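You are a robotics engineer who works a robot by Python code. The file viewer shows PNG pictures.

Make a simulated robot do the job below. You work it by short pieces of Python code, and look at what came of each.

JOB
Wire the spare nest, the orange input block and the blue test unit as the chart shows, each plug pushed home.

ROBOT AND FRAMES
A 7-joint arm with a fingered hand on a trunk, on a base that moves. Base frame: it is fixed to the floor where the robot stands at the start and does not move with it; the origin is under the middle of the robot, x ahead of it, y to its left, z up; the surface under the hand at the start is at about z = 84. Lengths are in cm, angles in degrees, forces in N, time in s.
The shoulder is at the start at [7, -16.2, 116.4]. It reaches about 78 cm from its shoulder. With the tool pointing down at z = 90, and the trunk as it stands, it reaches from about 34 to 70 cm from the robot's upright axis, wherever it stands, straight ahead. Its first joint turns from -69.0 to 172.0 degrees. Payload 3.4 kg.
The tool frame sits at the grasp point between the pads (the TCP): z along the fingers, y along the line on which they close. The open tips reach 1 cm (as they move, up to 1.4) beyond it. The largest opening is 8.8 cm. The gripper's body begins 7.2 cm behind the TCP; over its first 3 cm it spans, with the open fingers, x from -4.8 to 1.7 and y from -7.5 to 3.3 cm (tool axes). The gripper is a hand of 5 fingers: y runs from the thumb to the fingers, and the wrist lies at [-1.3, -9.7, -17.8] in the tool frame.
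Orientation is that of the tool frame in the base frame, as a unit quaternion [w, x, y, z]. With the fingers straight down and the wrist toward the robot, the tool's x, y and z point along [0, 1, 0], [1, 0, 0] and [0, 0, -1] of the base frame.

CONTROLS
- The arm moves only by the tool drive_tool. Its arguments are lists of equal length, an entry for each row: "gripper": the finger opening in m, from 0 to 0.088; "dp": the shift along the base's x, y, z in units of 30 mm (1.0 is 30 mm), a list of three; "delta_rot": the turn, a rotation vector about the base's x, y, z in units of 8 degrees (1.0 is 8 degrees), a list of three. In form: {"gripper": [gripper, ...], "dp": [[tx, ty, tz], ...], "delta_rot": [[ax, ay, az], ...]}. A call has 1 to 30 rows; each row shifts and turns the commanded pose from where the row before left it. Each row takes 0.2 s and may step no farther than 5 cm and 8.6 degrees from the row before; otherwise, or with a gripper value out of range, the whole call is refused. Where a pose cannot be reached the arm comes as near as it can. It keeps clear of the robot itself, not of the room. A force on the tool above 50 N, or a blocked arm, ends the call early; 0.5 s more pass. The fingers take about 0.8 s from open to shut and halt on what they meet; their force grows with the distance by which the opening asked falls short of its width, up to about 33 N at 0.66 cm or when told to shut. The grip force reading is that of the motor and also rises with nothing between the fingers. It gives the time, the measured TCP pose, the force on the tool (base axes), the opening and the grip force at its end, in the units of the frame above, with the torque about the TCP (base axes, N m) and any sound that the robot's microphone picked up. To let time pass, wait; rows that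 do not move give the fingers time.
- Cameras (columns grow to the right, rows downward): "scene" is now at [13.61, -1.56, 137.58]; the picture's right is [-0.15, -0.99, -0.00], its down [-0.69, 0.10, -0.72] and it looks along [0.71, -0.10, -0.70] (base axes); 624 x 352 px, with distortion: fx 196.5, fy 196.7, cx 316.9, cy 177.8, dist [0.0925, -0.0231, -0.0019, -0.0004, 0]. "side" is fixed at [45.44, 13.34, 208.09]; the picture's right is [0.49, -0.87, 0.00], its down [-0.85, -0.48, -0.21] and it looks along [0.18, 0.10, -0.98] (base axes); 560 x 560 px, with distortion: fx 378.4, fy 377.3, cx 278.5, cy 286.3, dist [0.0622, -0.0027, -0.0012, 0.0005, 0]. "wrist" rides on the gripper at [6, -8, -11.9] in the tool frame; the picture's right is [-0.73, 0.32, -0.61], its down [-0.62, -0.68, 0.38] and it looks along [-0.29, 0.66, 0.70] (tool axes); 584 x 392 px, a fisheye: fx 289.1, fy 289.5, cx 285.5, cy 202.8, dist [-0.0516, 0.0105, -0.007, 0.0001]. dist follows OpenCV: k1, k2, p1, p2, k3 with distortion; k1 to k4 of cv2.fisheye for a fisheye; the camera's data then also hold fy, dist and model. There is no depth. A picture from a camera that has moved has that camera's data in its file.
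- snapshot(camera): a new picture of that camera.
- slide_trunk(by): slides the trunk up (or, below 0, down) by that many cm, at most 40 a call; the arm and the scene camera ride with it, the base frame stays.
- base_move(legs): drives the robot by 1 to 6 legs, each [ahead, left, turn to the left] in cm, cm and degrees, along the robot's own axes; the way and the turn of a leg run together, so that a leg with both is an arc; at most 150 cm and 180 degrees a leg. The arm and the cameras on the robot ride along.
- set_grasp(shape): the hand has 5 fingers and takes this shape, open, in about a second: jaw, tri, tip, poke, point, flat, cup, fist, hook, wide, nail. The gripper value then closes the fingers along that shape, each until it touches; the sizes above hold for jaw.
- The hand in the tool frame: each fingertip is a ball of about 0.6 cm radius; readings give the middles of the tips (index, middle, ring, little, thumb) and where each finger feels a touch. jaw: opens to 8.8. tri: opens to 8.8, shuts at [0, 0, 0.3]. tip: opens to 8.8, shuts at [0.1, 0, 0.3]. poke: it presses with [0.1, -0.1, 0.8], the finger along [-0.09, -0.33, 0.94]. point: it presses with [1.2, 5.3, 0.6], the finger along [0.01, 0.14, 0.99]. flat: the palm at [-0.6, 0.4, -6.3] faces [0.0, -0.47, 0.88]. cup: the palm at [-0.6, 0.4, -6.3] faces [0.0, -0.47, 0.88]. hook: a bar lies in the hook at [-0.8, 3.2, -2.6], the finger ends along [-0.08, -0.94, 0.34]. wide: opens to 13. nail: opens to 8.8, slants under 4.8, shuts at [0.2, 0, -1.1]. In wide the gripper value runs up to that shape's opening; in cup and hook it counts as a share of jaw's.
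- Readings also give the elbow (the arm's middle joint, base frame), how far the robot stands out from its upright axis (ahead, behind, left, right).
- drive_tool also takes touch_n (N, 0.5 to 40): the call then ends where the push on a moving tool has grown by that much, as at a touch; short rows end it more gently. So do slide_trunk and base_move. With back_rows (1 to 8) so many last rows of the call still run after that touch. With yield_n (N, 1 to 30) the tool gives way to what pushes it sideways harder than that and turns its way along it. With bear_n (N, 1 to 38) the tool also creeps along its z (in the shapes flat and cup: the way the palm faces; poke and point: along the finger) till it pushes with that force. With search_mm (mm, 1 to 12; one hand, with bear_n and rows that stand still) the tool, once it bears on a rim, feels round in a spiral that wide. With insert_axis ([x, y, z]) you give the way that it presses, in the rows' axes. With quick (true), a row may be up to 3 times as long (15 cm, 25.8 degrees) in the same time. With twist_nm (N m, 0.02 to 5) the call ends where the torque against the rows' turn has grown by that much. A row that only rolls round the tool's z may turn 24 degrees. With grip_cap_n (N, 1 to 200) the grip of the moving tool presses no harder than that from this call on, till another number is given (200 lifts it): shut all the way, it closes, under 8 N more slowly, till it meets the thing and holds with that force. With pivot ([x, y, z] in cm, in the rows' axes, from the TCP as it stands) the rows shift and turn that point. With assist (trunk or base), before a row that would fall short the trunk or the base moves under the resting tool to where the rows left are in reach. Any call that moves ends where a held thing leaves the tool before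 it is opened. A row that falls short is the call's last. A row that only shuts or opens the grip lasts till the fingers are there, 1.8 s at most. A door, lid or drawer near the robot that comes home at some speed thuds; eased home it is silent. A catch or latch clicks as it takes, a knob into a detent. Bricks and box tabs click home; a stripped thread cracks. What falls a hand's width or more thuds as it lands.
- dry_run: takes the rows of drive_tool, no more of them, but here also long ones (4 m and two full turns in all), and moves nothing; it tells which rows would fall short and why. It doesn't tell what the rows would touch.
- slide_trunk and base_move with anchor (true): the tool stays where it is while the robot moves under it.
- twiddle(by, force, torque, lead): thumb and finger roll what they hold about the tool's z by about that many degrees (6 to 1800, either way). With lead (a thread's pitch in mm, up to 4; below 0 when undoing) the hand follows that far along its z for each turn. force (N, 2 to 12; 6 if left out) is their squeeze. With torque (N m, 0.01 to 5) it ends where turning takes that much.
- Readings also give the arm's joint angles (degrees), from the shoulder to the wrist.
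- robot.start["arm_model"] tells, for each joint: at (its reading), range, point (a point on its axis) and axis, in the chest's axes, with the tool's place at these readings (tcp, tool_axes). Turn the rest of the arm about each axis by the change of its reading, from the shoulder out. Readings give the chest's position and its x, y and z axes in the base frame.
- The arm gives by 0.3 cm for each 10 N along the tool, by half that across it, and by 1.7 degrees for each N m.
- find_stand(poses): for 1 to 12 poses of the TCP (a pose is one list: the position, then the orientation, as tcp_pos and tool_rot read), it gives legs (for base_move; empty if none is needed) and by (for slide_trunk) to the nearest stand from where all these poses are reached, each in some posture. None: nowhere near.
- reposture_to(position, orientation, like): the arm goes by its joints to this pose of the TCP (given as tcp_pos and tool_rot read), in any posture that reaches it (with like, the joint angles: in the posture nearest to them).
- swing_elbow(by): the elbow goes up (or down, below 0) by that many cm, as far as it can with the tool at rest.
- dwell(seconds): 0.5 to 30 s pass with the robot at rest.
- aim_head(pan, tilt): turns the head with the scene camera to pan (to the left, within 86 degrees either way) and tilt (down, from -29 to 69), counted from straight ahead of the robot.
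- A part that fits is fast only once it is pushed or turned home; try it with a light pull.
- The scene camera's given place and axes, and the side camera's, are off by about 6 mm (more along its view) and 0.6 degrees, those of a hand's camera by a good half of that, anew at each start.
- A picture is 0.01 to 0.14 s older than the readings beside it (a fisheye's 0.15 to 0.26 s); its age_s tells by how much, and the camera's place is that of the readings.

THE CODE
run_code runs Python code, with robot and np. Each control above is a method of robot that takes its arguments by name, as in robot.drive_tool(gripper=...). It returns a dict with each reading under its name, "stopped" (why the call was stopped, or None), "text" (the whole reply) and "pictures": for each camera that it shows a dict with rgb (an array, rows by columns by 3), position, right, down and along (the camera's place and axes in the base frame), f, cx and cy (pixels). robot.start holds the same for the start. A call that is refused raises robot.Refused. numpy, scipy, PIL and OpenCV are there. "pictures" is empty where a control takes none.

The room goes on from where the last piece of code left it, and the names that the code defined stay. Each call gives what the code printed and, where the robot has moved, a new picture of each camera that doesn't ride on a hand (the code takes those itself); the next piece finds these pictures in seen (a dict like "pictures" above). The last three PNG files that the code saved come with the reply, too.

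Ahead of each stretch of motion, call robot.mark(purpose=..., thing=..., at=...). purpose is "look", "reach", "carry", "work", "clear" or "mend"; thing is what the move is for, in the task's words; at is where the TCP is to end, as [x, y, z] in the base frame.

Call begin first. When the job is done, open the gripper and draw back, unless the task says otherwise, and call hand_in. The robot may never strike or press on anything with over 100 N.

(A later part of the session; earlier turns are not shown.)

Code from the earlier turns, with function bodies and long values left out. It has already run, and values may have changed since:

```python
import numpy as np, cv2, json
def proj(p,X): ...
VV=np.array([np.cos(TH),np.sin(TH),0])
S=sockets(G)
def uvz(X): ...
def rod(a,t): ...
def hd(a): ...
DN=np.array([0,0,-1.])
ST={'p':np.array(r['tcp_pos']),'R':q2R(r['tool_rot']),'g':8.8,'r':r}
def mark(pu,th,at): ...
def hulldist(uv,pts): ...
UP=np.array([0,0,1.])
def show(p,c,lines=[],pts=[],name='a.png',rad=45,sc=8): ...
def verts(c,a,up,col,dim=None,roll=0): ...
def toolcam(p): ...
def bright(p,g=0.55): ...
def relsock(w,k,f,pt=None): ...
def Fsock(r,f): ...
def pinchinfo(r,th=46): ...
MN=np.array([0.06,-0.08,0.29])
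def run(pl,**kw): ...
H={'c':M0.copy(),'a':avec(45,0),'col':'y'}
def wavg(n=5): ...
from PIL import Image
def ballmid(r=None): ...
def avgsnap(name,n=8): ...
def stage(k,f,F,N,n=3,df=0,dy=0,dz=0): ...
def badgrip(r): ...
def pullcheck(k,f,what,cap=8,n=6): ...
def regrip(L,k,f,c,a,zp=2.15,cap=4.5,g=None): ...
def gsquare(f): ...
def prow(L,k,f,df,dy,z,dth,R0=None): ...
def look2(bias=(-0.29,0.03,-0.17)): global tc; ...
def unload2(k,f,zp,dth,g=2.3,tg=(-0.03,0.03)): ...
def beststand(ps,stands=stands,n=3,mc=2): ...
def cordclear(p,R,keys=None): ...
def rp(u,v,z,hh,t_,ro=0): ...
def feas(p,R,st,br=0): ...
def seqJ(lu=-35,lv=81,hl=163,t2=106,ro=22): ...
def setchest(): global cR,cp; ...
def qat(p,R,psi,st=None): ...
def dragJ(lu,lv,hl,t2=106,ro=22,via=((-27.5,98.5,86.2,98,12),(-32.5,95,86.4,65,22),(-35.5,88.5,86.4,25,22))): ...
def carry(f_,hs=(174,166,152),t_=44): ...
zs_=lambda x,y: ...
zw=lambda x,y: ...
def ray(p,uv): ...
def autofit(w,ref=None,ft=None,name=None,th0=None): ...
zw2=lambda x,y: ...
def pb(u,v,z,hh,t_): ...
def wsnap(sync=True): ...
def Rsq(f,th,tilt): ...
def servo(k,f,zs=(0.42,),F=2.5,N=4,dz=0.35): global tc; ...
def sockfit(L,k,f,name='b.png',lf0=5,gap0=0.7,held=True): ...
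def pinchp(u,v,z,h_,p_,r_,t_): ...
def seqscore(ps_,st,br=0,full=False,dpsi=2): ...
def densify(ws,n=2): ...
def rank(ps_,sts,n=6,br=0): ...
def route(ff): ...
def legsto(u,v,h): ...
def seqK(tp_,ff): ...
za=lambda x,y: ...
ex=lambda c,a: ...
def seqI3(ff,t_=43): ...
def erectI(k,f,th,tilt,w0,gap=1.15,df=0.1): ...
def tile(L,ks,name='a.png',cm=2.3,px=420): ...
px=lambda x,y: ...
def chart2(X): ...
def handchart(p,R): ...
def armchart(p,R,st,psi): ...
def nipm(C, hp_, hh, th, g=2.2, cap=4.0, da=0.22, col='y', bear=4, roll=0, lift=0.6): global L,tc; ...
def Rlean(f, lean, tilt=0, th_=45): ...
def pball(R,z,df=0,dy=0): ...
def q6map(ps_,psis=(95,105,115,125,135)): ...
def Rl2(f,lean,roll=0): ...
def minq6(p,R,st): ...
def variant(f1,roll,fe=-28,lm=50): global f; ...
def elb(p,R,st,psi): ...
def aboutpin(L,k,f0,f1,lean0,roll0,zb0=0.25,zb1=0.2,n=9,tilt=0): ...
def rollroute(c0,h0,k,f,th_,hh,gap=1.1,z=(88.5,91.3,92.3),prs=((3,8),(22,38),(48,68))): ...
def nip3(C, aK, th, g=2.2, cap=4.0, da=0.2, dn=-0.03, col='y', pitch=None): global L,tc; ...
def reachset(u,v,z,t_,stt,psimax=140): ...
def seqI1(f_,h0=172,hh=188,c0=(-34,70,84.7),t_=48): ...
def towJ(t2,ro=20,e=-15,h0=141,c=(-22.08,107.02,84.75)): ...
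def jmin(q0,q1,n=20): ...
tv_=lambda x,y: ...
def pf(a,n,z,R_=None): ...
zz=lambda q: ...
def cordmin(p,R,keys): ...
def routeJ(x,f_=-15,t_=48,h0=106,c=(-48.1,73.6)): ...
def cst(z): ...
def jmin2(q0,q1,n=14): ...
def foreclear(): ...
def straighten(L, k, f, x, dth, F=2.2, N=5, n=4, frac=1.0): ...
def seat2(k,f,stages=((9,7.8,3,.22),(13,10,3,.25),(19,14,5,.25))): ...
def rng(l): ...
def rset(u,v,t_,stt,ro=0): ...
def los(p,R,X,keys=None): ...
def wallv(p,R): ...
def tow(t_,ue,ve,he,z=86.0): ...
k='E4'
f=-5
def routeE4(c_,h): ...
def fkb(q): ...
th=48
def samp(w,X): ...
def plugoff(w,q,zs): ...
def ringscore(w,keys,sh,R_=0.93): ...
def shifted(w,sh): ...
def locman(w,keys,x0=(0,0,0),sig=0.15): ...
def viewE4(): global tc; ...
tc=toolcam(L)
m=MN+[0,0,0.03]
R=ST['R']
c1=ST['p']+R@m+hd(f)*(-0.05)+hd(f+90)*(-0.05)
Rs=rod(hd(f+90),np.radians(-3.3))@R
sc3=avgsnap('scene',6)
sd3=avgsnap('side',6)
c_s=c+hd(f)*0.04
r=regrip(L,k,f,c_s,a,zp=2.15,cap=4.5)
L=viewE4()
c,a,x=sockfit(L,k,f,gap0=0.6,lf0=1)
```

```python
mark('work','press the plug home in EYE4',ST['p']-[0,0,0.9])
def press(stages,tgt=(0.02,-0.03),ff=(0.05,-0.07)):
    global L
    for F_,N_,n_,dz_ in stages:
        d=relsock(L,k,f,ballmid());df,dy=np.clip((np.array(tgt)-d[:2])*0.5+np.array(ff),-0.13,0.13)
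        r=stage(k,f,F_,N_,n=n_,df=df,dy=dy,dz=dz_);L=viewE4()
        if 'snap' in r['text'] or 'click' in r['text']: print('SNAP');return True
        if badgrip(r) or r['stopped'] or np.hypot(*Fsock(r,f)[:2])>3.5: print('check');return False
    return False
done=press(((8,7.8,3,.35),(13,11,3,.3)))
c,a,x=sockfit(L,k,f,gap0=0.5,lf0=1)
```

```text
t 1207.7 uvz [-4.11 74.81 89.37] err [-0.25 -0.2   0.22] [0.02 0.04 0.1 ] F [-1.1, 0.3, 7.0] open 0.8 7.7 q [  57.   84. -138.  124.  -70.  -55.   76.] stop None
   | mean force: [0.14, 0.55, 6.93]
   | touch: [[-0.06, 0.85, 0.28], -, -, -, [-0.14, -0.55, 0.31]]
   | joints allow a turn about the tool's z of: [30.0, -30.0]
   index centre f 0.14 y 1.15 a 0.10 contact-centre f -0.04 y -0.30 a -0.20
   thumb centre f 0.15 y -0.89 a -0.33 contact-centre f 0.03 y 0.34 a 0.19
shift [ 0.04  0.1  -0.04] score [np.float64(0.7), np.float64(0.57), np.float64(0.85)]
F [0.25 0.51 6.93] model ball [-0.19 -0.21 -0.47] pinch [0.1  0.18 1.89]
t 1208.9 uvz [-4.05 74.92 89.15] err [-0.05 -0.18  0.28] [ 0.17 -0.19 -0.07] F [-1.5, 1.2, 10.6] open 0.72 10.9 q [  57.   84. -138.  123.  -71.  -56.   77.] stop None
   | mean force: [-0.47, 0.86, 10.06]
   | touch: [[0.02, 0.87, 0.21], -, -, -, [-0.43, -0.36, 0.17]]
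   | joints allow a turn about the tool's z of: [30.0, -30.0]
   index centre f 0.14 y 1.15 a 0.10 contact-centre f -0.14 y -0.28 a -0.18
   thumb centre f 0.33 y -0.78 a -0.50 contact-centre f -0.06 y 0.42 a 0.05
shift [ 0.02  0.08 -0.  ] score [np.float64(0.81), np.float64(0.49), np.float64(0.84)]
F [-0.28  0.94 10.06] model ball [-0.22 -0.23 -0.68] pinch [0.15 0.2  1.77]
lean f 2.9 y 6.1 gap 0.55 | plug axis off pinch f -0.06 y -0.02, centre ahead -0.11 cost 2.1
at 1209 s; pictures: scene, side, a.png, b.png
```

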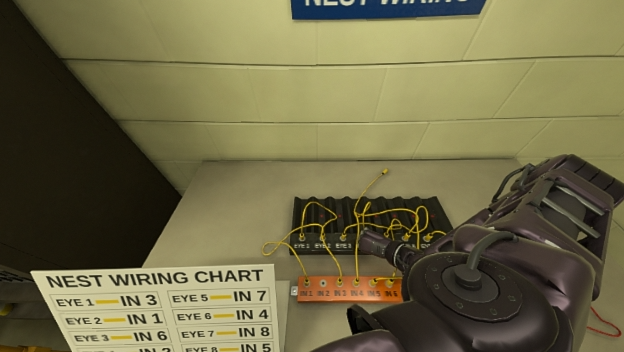

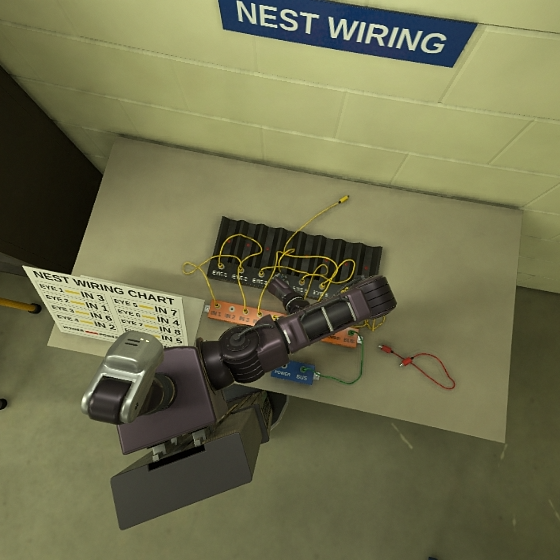

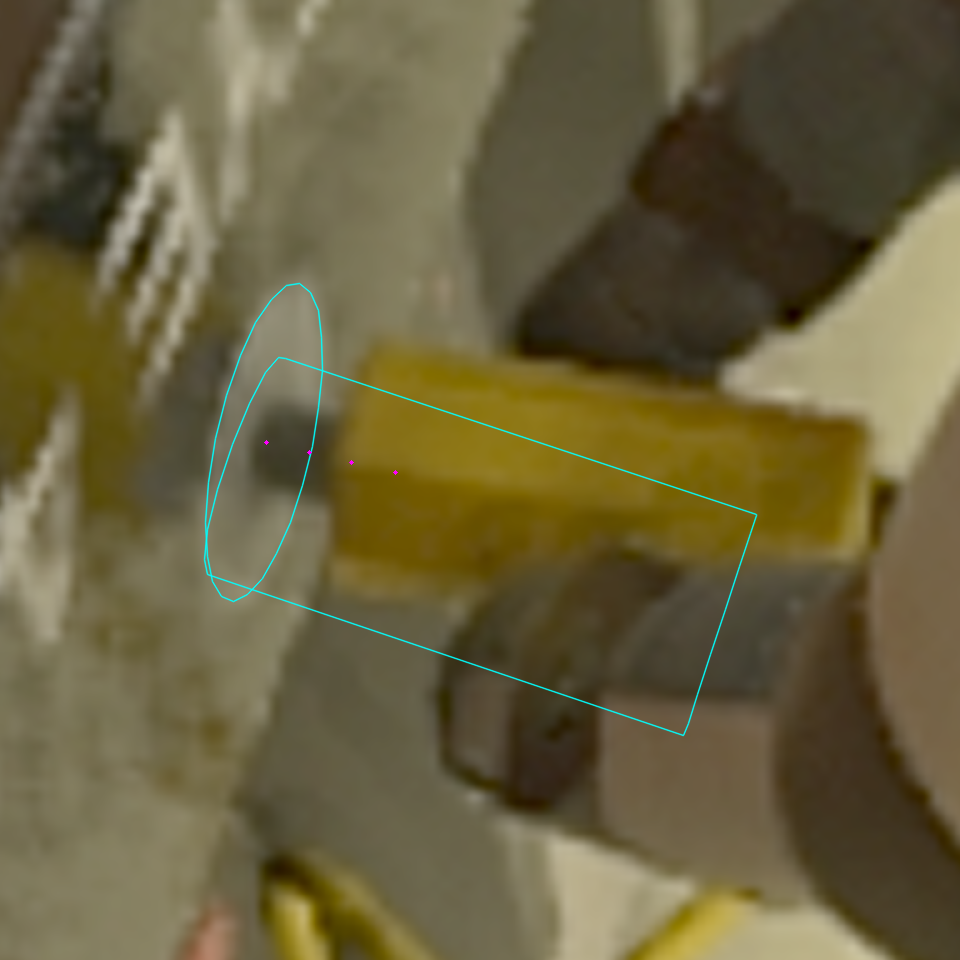

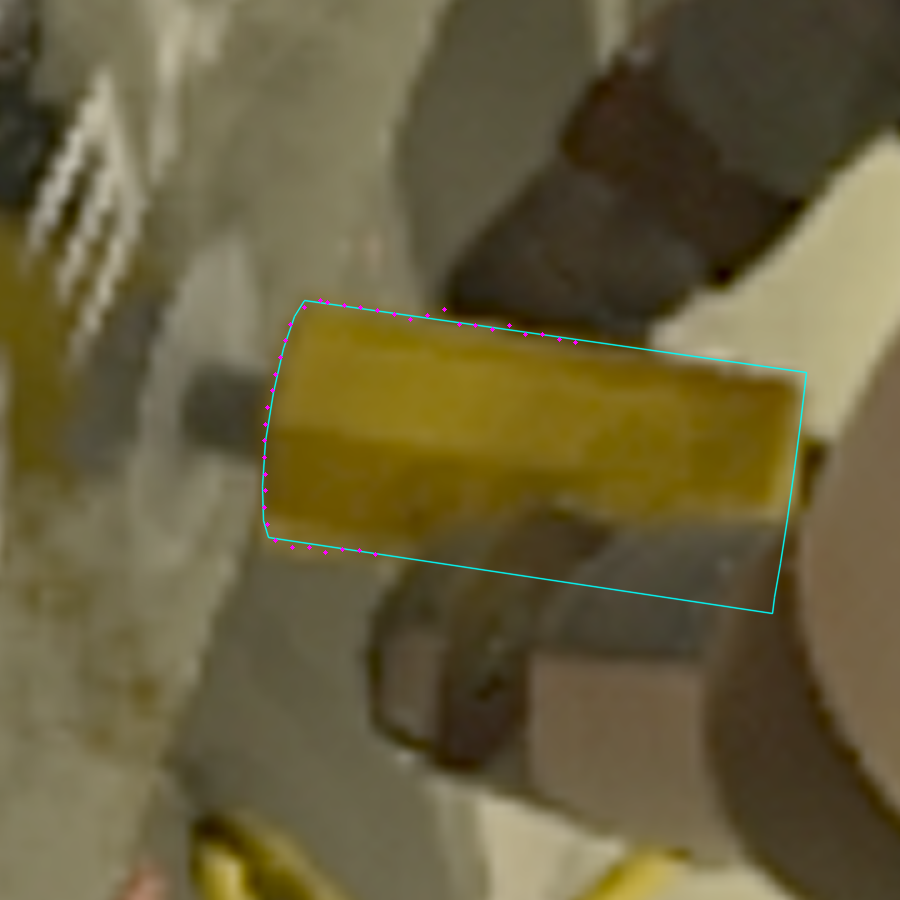

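```python
mark('work','press the plug home in EYE4',ST['p']-[0,0,0.7])
r=stage(k,f,19,15,n=5,df=0.06,dy=-0.17,dz=0.3);L=viewE4();print(badgrip(r))
c,a,x=sockfit(L,k,f,gap0=0.3,lf0=1)
```

```text
t 1210.1 uvz [-3.92 74.78 88.88] err [-0.17 -0.28  0.22] [ 0.22 -0.03  0.1 ] F [-0.7, 1.6, 15.6] open 0.68 15.2 q [  56.   83. -138.  122.  -71.  -56.   78.] stop None
   | mean force: [-1.54, 0.66, 14.45]
   | touch: [[0.03, 1.1, 0.34], -, -, -, [-0.67, -0.28, 0.06]]
   | joints allow a turn about the tool's z of: [30.0, -30.0]
   index centre f 0.14 y 1.30 a 0.02 contact-centre f -0.06 y -0.20 a -0.01
   thumb centre f 0.44 y -0.59 a -0.70 contact-centre f -0.09 y 0.31 a -0.00
shift [ 0.05  0.13 -0.06] score [np.float64(0.81), np.float64(0.37), np.float64(0.81)]
F [-1.37  0.97 14.45] model ball [-0.22 -0.37 -1.04] pinch [0.2  0.22 1.56]
False
lean f 3.4 y 6.2 gap 0.53 | plug axis off pinch f -0.11 y -0.03, centre ahead -0.29 cost 3.6
at 1210 s; pictures: scene, side, a.png, b.png
```

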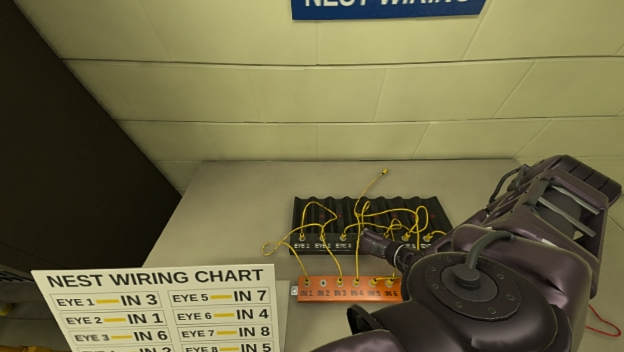

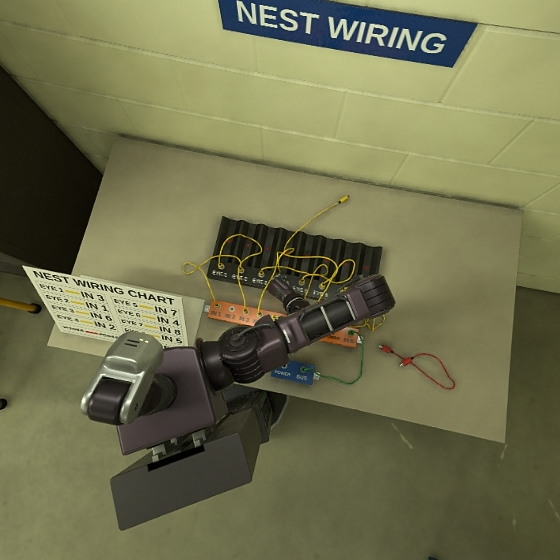

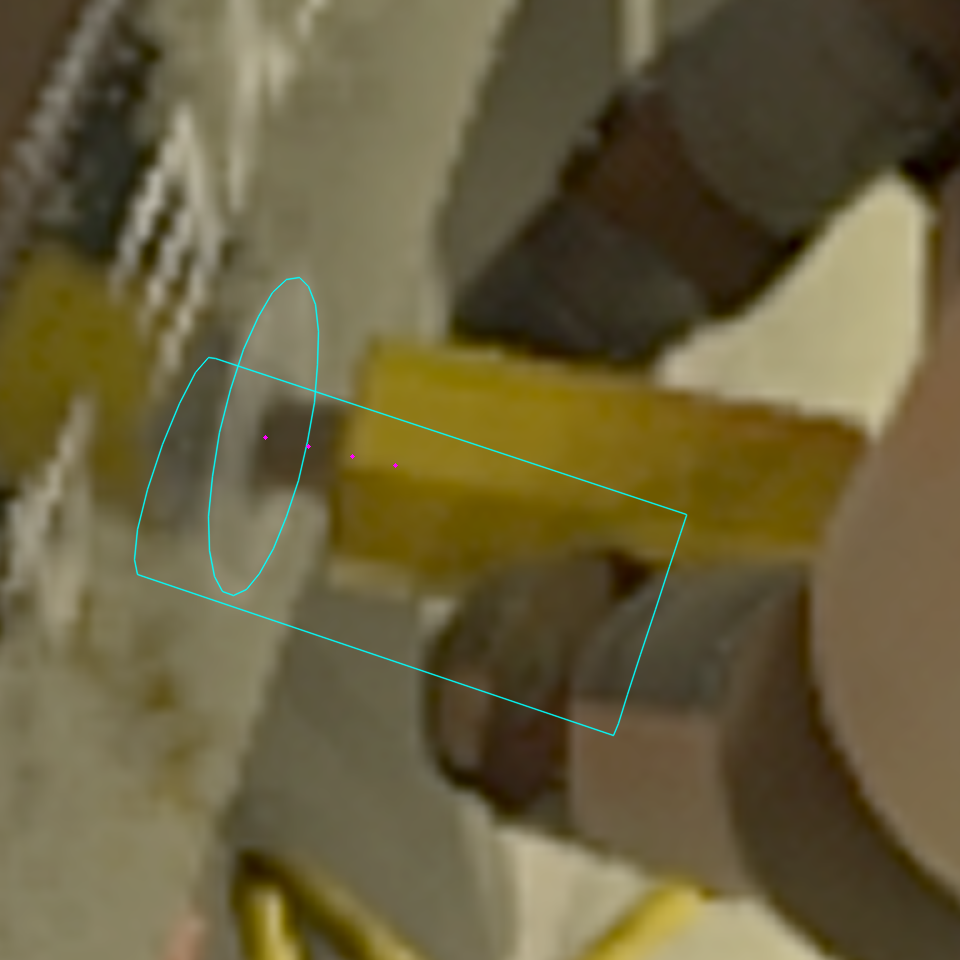

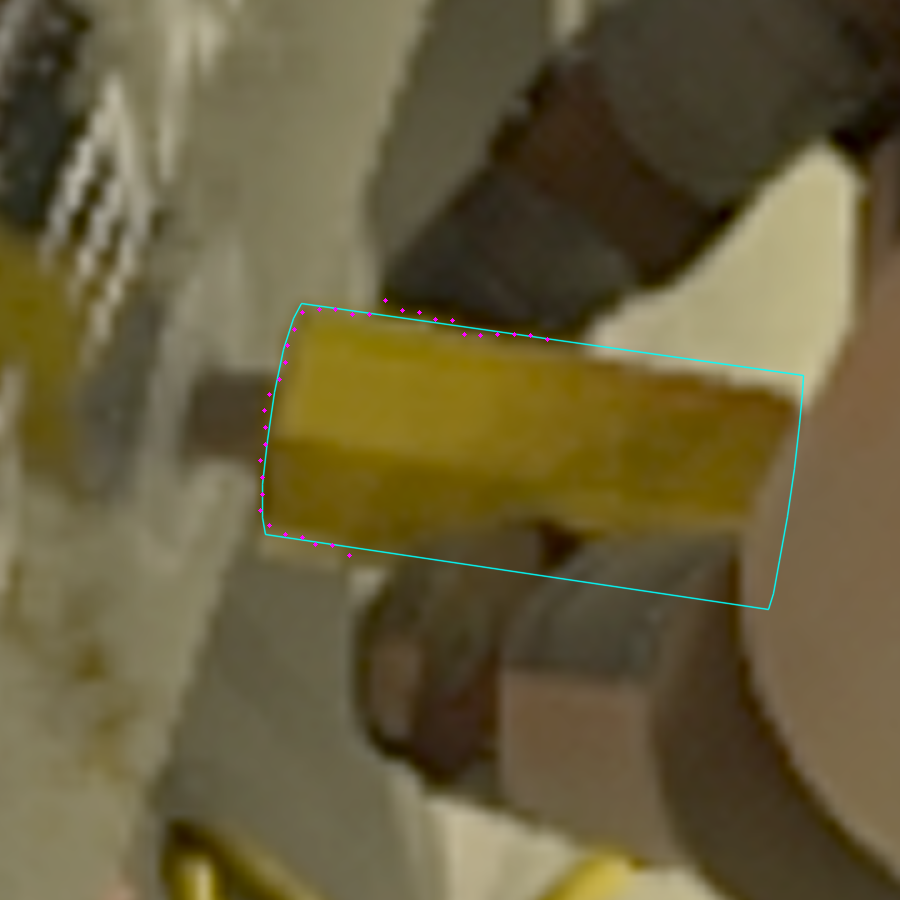

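```python
mark('work','press the plug home in EYE4',ST['p']-[0,0,0.7])
r=stage(k,f,23,19,n=5,df=0.03,dy=-0.05,dz=0.25);L=viewE4();print(badgrip(r))
print([relsock(L,k,f,np.array(ST['r']['fingertips'][i])) for i in (0,4)],r['torque'])
```

```text
t 1211.4 uvz [-3.92 75.09 88.28] err [ 0.15 -0.16 -0.07] [ 0.11 -0.19 -0.23] F [2.0, 1.5, 18.0] open 0.69 19.4 q [  55.   82. -138.  120.  -72.  -58.   79.] stop None
   | mean force: [0.15, 2.27, 15.82]
   | touch: [[0.15, 1.15, 0.49], -, -, -, [-0.85, -0.16, -0.14]]
   | joints allow a turn about the tool's z of: [30.0, -30.0]
   index centre f 0.14 y 1.26 a 0.04 contact-centre f -0.02 y -0.11 a 0.16
   thumb centre f 0.52 y -0.35 a -0.94 contact-centre f -0.21 y 0.19 a -0.02
shift [ 0.13  0.04 -0.09] score [np.float64(0.79), np.float64(0.09), np.float64(0.76)]
F [ 0.62  2.19 15.82] model ball [-0.01 -0.35 -1.69] pinch [0.44 0.32 1.03]
True
[array([0.25, 1.16, 0.6 ]), array([ 0.64, -0.51,  1.47])] [0.23, -0.01, 0.02]
at 1211 s; pictures: scene, side, a.png
```

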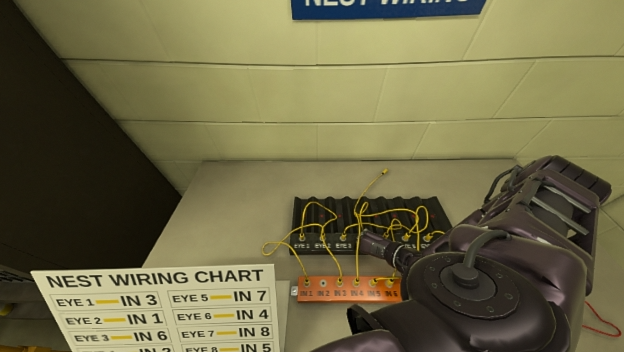

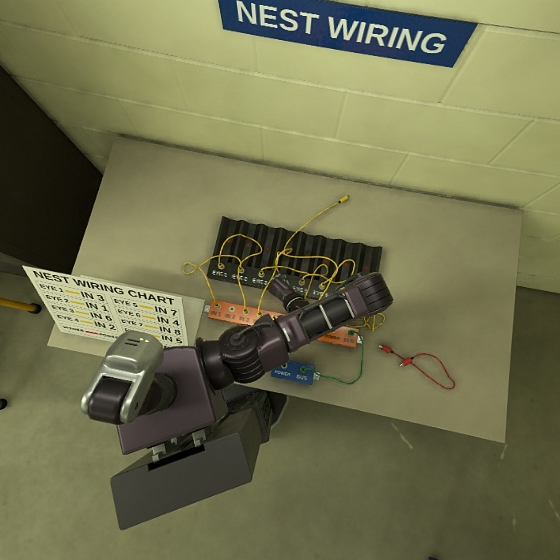

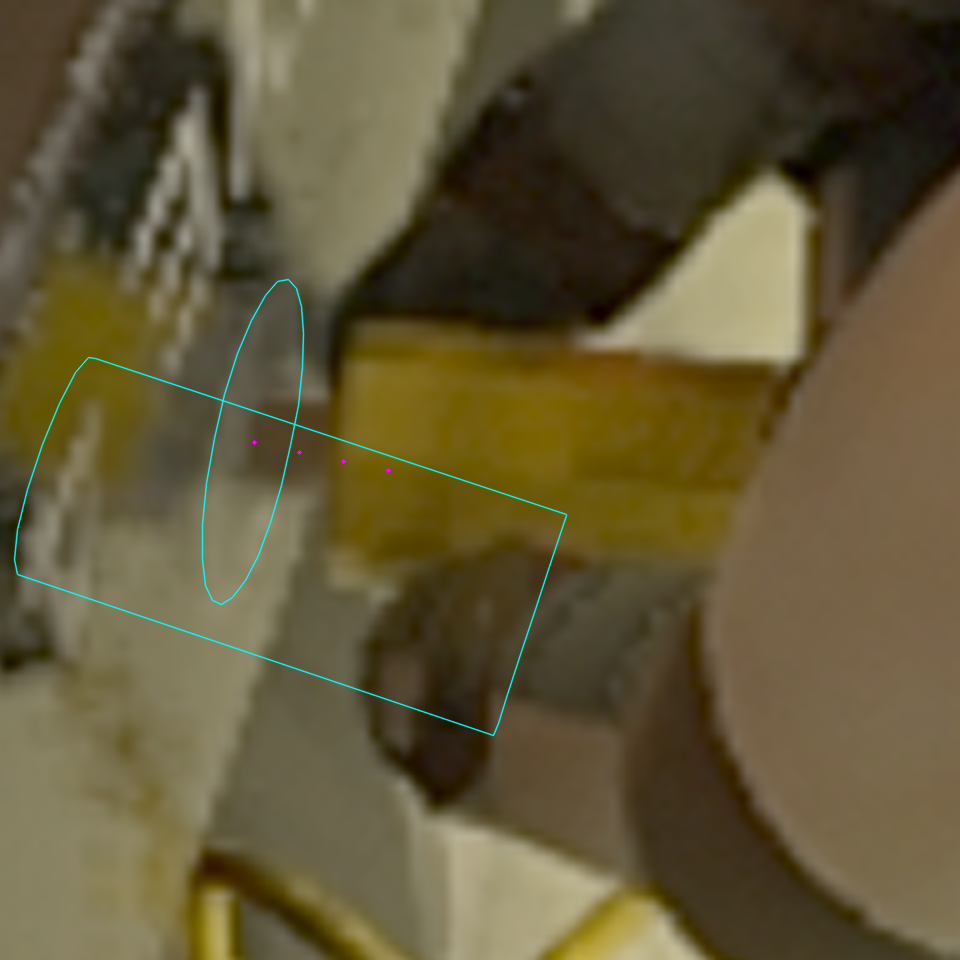

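```python
mark('mend','move the fingertips up to the shoulder of the plug in EYE4',ST['p']+[0,0,3.2])
r=ST['r'];F=Fsock(r,f);R=ST['R'];p0=ST['p'].copy();rel=hd(f)*F[0]*0.03+hd(f+90)*(-0.05)+UP*F[2]*0.04;m=MN+[0,0,0.03]
d=relsock(L,k,f,m);p1=p0+rel*0.75;p2=p0+hd(f)*(0.05-d[0]-0.15)+hd(f+90)*(0.0-d[1])+UP*(3.95-d[2]+0.3)
print(d,uvz(p2-p0))
r=run([(p1,R,0),(p1,R,2.1),(p1+rel*0.25,R,2.1),(p0+(p2-p0)*0.5,R,2.1),(p0+(p2-p0)*0.85,R,2.1),(p2,R,2.1),(p2,R,2.1),(p2,R,2.1)],grip_cap_n=4)
L=viewE4();c,a,x=sockfit(L,k,f,gap0=0.55,lf0=1,held=False)
Image.fromarray(cv2.resize(bright(L,0.7)['rgb'],None,fx=2,fy=2,interpolation=cv2.INTER_CUBIC)).save('c.png')
```

```text
[ 0.17 -0.18  0.53] [-0.2  -0.25  3.72]
t 1213.7 uvz [-3.92 74.73 91.46] err [-0.05 -0.49 -0.21] [-0.63  0.65  0.16] F [1.1, -0.3, 0.0] open 2.05 0.1 q [  58.   90. -136.  128.  -70.  -51.   74.] stop None
   | mean force: [-0.42, 0.22, 0.24]
   | joints allow a turn about the tool's z of: [30.0, -30.0]
shift [ 0.16  0.04 -0.17] score [np.float64(0.82), np.float64(0.73), np.float64(0.85)]
F [-0.36  0.3   0.24] model ball [-0.46 -0.46  1.41] pinch [-0.25 -0.23  3.68]
lean f -0.2 y -0.7 gap 0.61 | plug axis off pinch f 0.22 y 0.21, centre ahead 1.72 cost 2.8
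at 1214 s; pictures: scene, side, a.png, b.png, c.png
```

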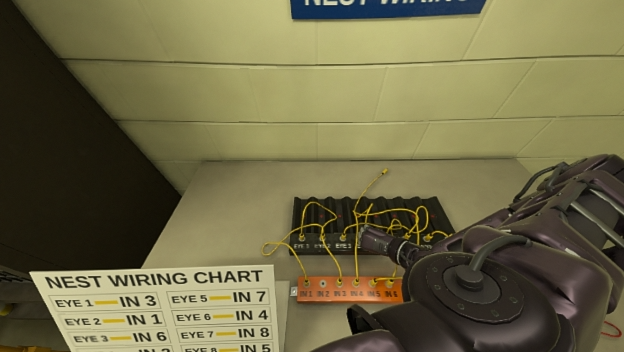

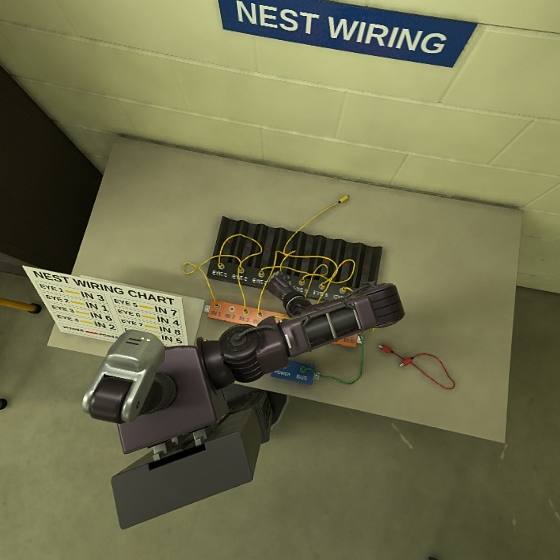

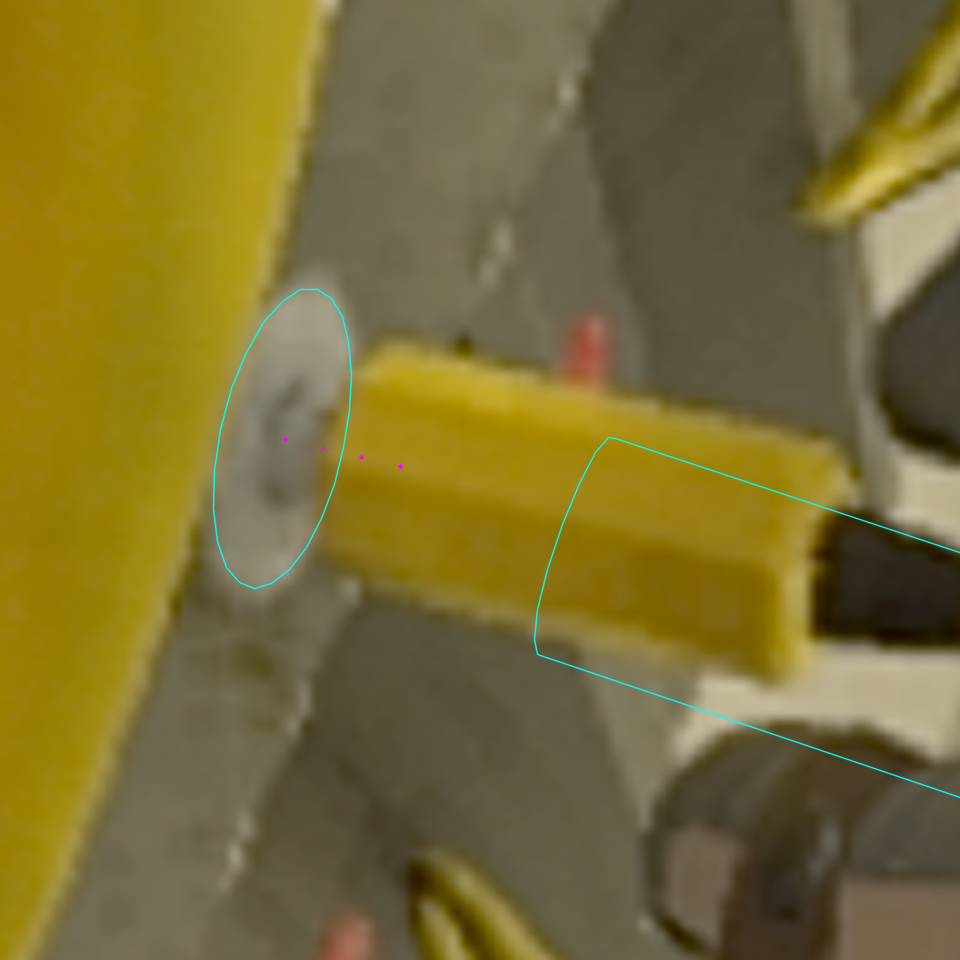

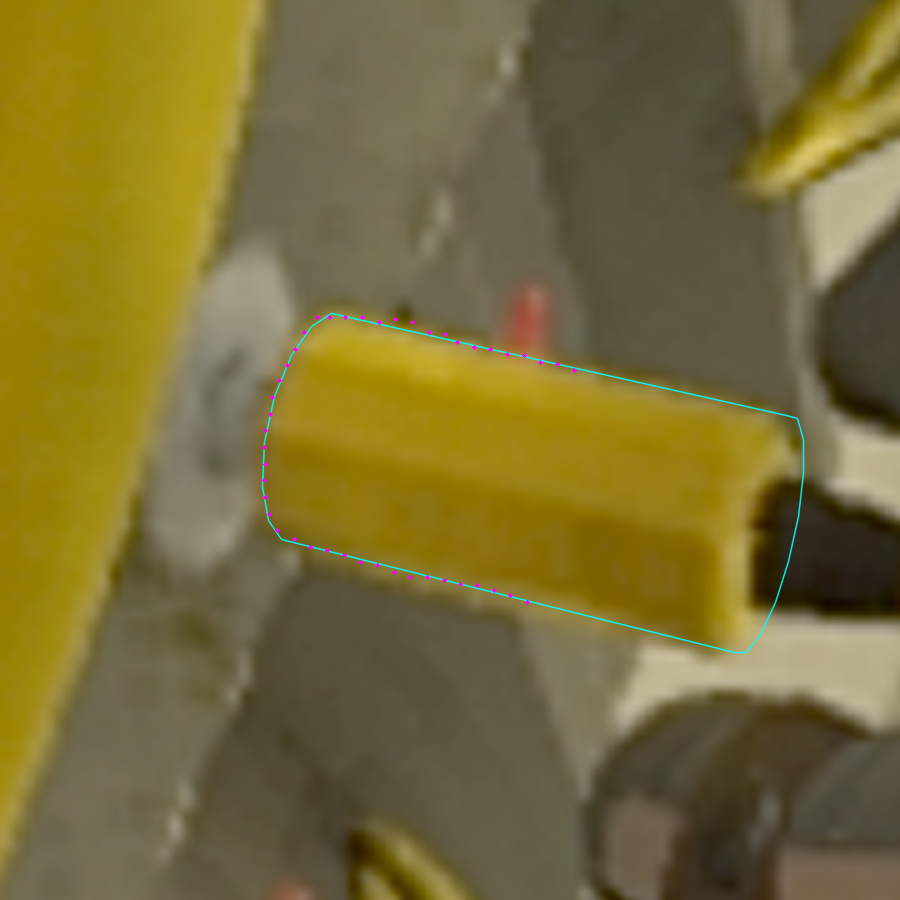

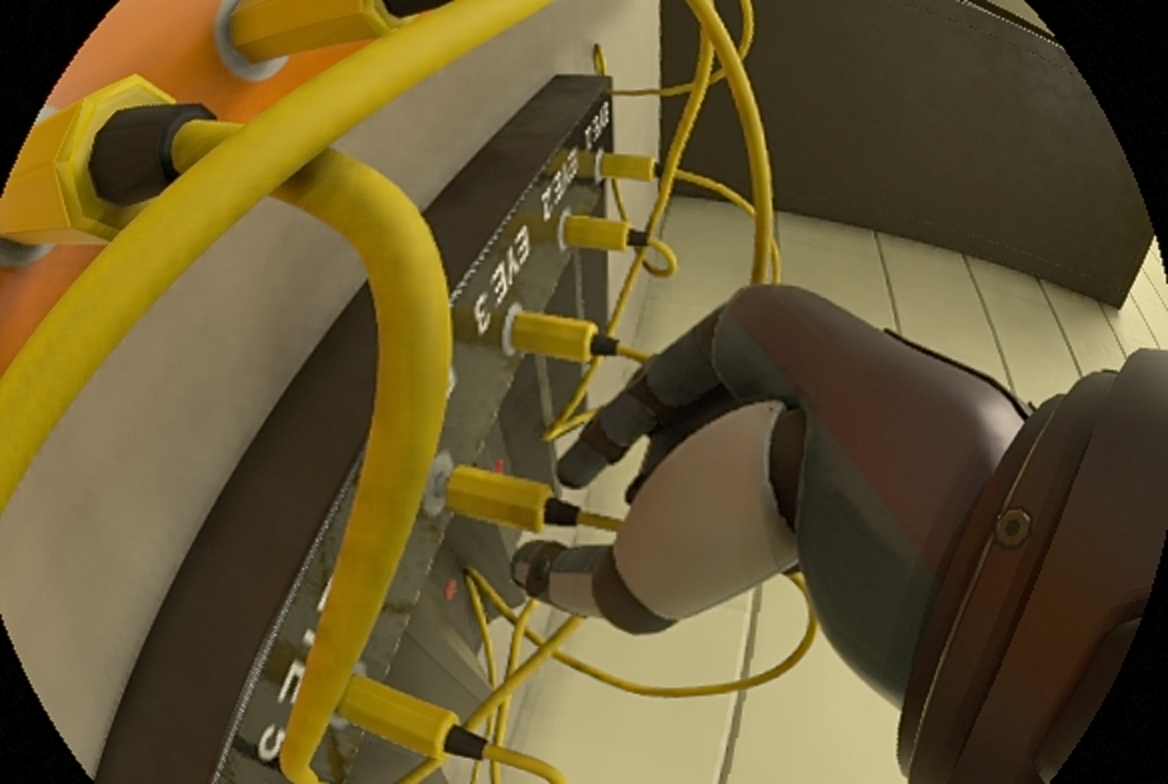

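```python
R=ST['R'];p1=ST['p']+hd(f)*0.17+hd(f+90)*0.1+[0,0,0.27]
mark('work','press the plug home in EYE4 by its shoulder',p1-[0,0,0.4])
r=run([(p1,R,2.1),(p1,R,0.5),(p1,R,0.5),(p1,R,0.5)],grip_cap_n=6);pinchinfo(r,th)
def viewT(rad=60,sc=8,zc=2.0):
    global tc
    L=wavg(3);L=locman(L,[q for q in ['E3','E4','E5'] if np.isfinite(ringscore(L,[q],np.zeros(3)))],x0=(0.08,0.08,-0.08),sig=0.15);tc=toolcam(L);ST['p']=L['t'].copy();print('F',Fsock(ST['r'],f),'tips',[relsock(L,k,f,np.array(ST['r']['fingertips'][i])) for i in (0,4)])
    V=proj(L,verts(S[k]+[0,0,1.35],DN,VV,H['col']))
    show(bright(L,0.6),S[k]+[0,0,zc],[hulldist(V,np.zeros((1,2)))[1],proj(L,[S[k]+0.9*hd(a) for a in range(0,361,15)])],[proj(L,S[k]+np.outer([0,0.25,0.5,0.75,3.3,4.3],UP))],'a.png',rad=rad,sc=sc);return L
L=viewT()
```

```text
t 1215.4 uvz [-3.89 74.86 91.57] err [ 0.03 -0.32  0.25] [-0.63  0.65  0.16] F [-0.3, 0.3, 0.7] open 0.6 5.4 q [  58.   90. -136.  128.  -70.  -50.   74.] stop None
   | mean force: [0.36, 0.19, 0.72]
   | touch: [[0.22, 0.25, 0.24], -, -, -, [0.13, -0.43, 0.25]]
   | joints allow a turn about the tool's z of: [30.0, -20.0]
   index centre f -0.03 y 0.53 a 0.03 contact-centre f -0.09 y -0.28 a 0.05
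   thumb centre f 0.04 y -0.90 a -0.15 contact-centre f -0.09 y 0.47 a 0.17
shift [ 0.03  0.12 -0.01] score [np.float64(0.85), np.float64(0.83), np.float64(0.88)]
F [0.39 0.11 0.72] tips [array([-0.1 ,  0.45,  3.91]), array([-0.02, -0.99,  4.01])]
at 1216 s; pictures: scene, side, a.png
```

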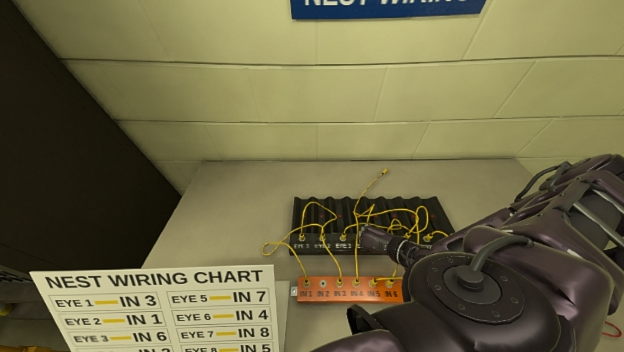

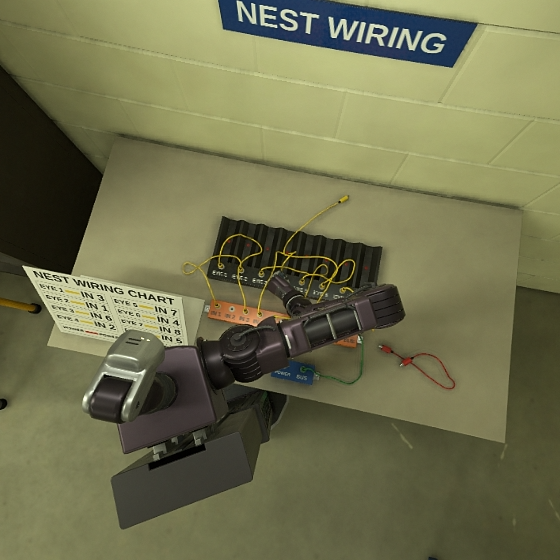

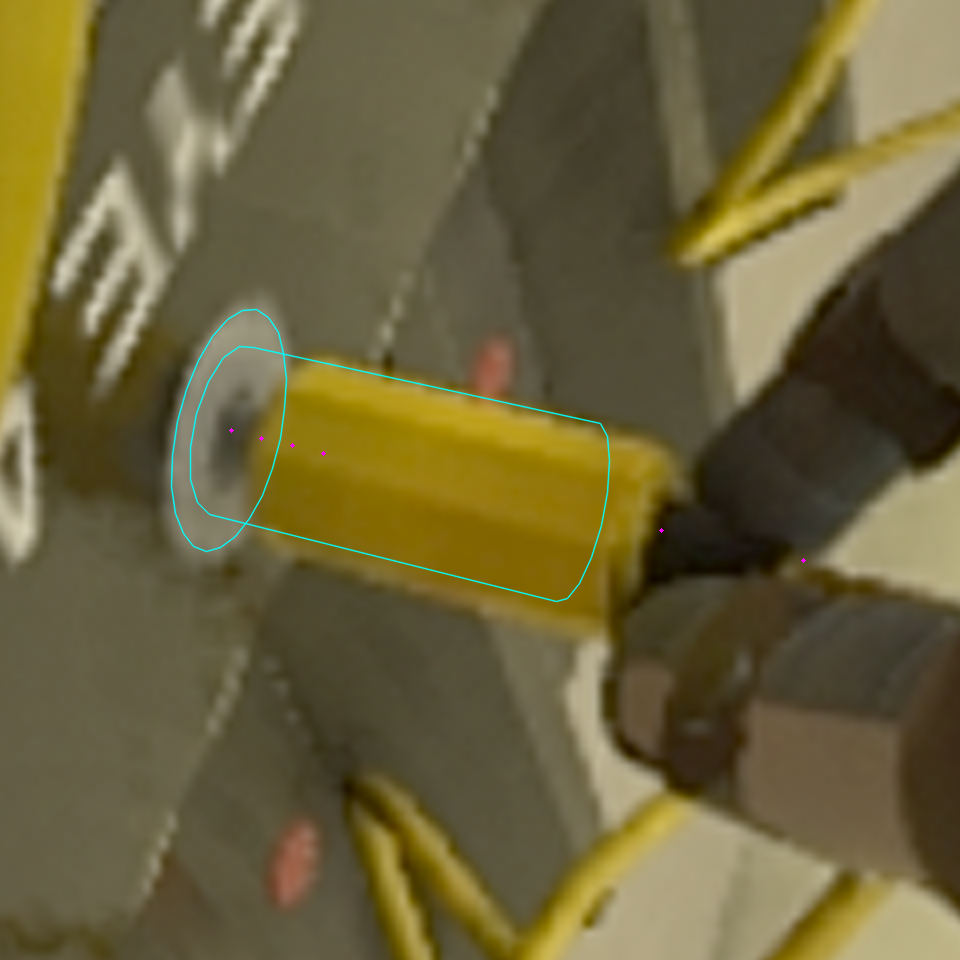

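```python
mark('work','press the plug home in EYE4 by its shoulder',ST['p']-[0,0,0.9])
r=stage(k,f,8,6,n=3,df=0.05,dy=0.08,dz=0.4);L=viewT();print(r['torque'])
```

```text
t 1216.5 uvz [-4.04 74.93 91.24] err [-0.04 -0.26  0.33] [-0.41  0.47 -0.02] F [-0.2, -0.5, 7.1] open 0.59 6.2 q [  58.   89. -136.  127.  -70.  -51.   74.] stop None
   | mean force: [-0.27, -0.01, 7.06]
   | touch: [[0.29, 0.44, 0.43], -, -, -, [-0.01, -0.38, 0.18]]
   | joints allow a turn about the tool's z of: [30.0, -20.0]
   index centre f 0.06 y 0.72 a 0.04 contact-centre f -0.08 y -0.28 a 0.22
   thumb centre f 0.07 y -0.85 a -0.21 contact-centre f -0.07 y 0.47 a 0.08
shift [ 0.07 -0.01 -0.06] score [np.float64(0.84), np.float64(0.82), np.float64(0.84)]
F [-0.27  0.05  7.06] tips [array([-0.06,  0.77,  3.65]), array([-0.05, -0.81,  3.8 ])]
[0.0, -0.03, -0.01]
at 1217 s; pictures: scene, side, a.png
```

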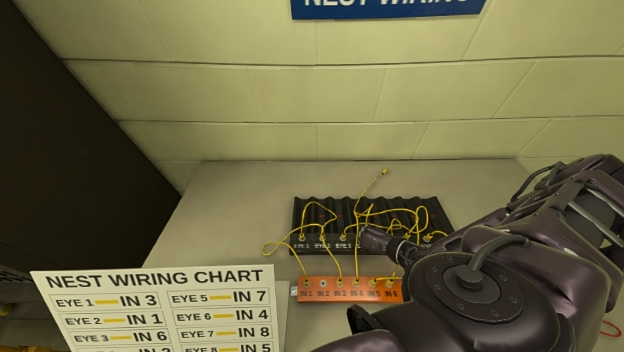

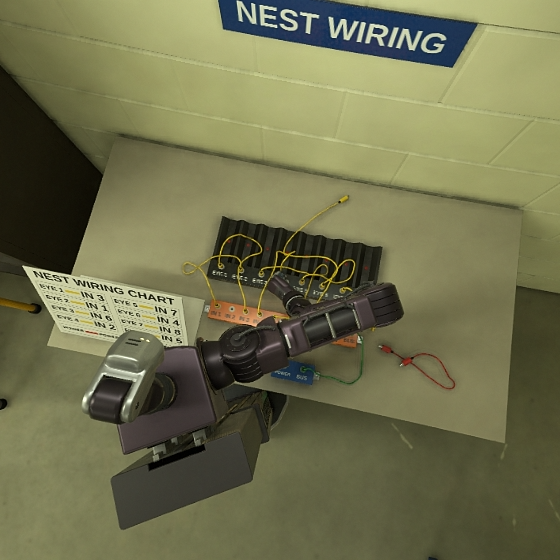

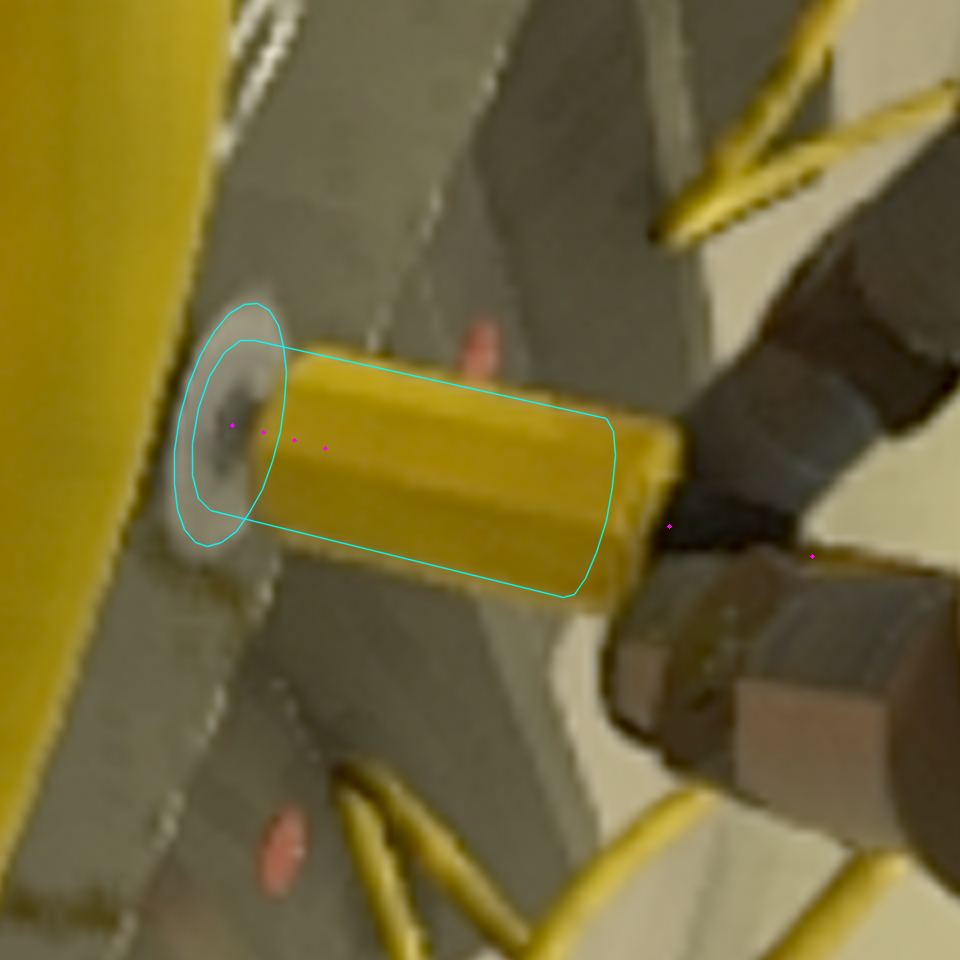

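```python
mark('work','press the plug home in EYE4 by its shoulder',ST['p']-[0,0,0.9])
r=stage(k,f,17,9,n=3,df=0.09,dy=-0.1,dz=0.42);L=viewT();print(r['torque'])
```

```text
t 1217.5 uvz [-3.99 74.93 90.81] err [-0.02 -0.26  0.18] [0.06 0.   0.15] F [0.7, 0.7, 9.8] open 0.51 9.0 q [  57.   88. -136.  126.  -70.  -52.   75.] stop None
   | mean force: [-0.1, 1.26, 8.99]
   | touch: [[0.18, 0.48, 0.37], -, -, -, [-0.07, -0.25, 0.03]]
   | joints allow a turn about the tool's z of: [30.0, -30.0]
   | heard: snap
   index centre f 0.06 y 0.72 a 0.04 contact-centre f -0.05 y -0.24 a 0.10
   thumb centre f 0.17 y -0.76 a -0.31 contact-centre f -0.25 y 0.51 a 0.03
shift [ 0. -0.  0.] score []
F [0.17 1.25 8.99] tips [array([-0.07,  0.73,  3.18]), array([ 0.04, -0.76,  3.44])]
[0.03, 0.03, 0.01]
at 1218 s; pictures: scene, side, a.png
```

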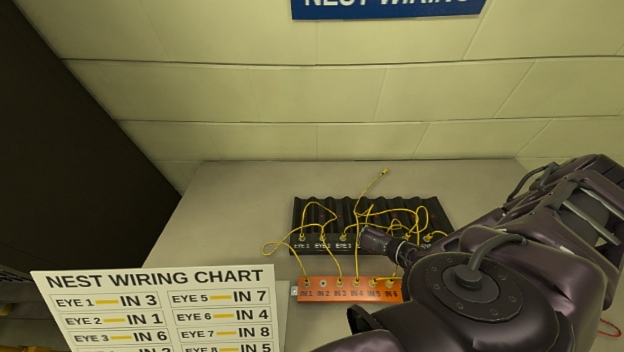

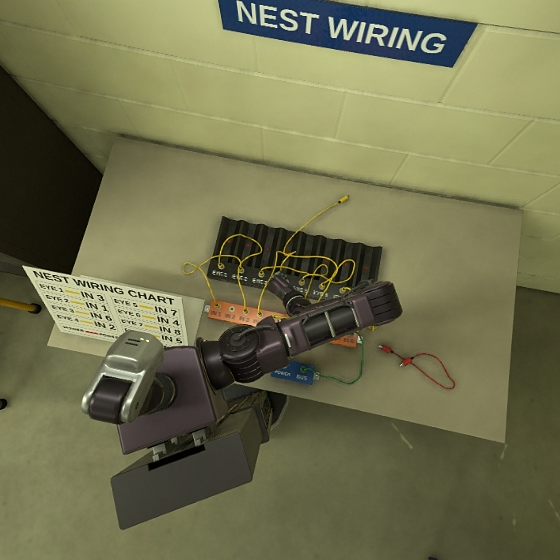

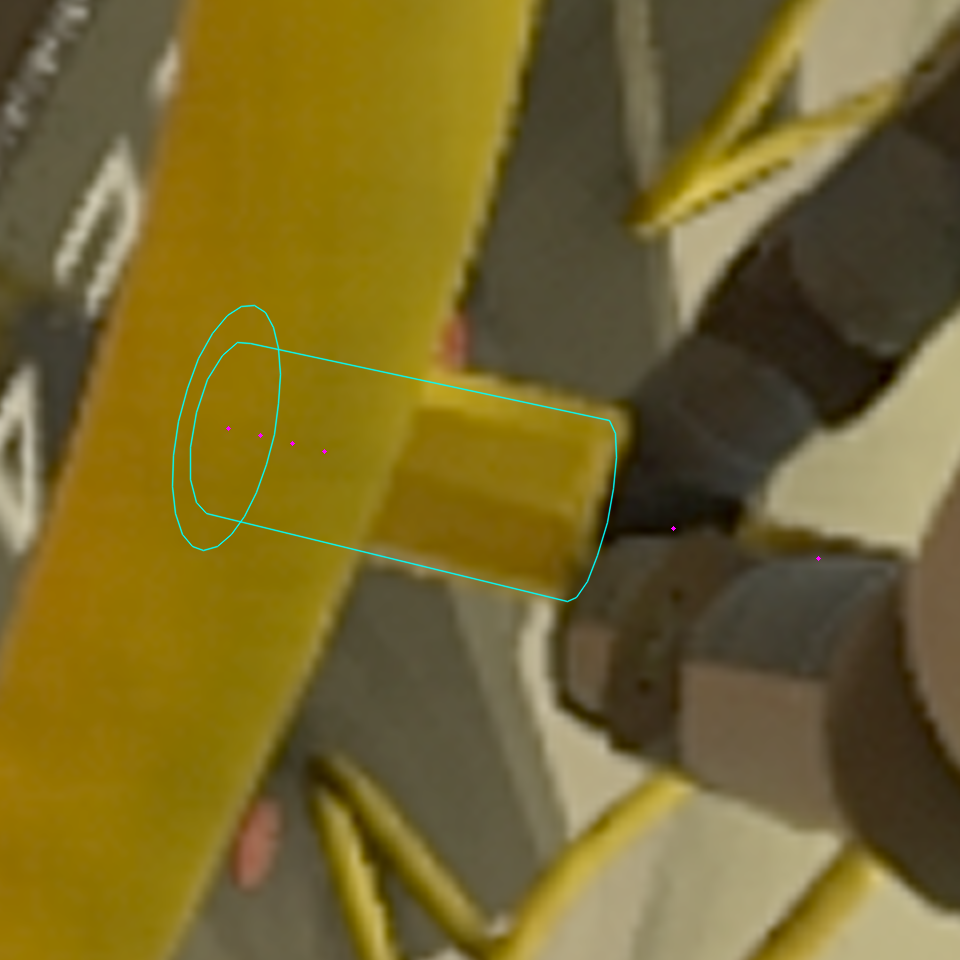

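```python
L=pullcheck(k,f,'EYE4',cap=9,n=5)
L=viewT()
```

```text
t 1219.1 uvz [-4.02 75.   91.77] err [ 0.15 -0.25  0.82] [-0.22  0.08 -0.08] F [0.6, -0.7, -0.4] open 0.31 3.4 q [  58.   90. -135.  128.  -69.  -49.   74.] stop None
   | mean force: [-0.3, 0.54, -0.23]
   | touch: [[0.43, 0.24, 0.3], -, -, -, [0.4, -0.45, 0.28]]
   | joints allow a turn about the tool's z of: [30.0, -20.0]
no rings
   index centre f -0.02 y 0.46 a 0.04 contact-centre f -0.19 y -0.22 a 0.24
   thumb centre f -0.04 y -0.78 a -0.03 contact-centre f -0.17 y 0.33 a 0.28
pull F [0.6, -0.7, -0.4] pinch [-0.04 -0.15  4.16]
shift [ 0.08  0.17 -0.14] score [np.float64(0.78), np.float64(0.86), np.float64(0.88)]
F [-0.18  0.59 -0.23] tips [array([0.14, 0.41, 4.02]), array([ 0.13, -0.83,  4.02])]
at 1219 s; pictures: scene, side, a.png
```

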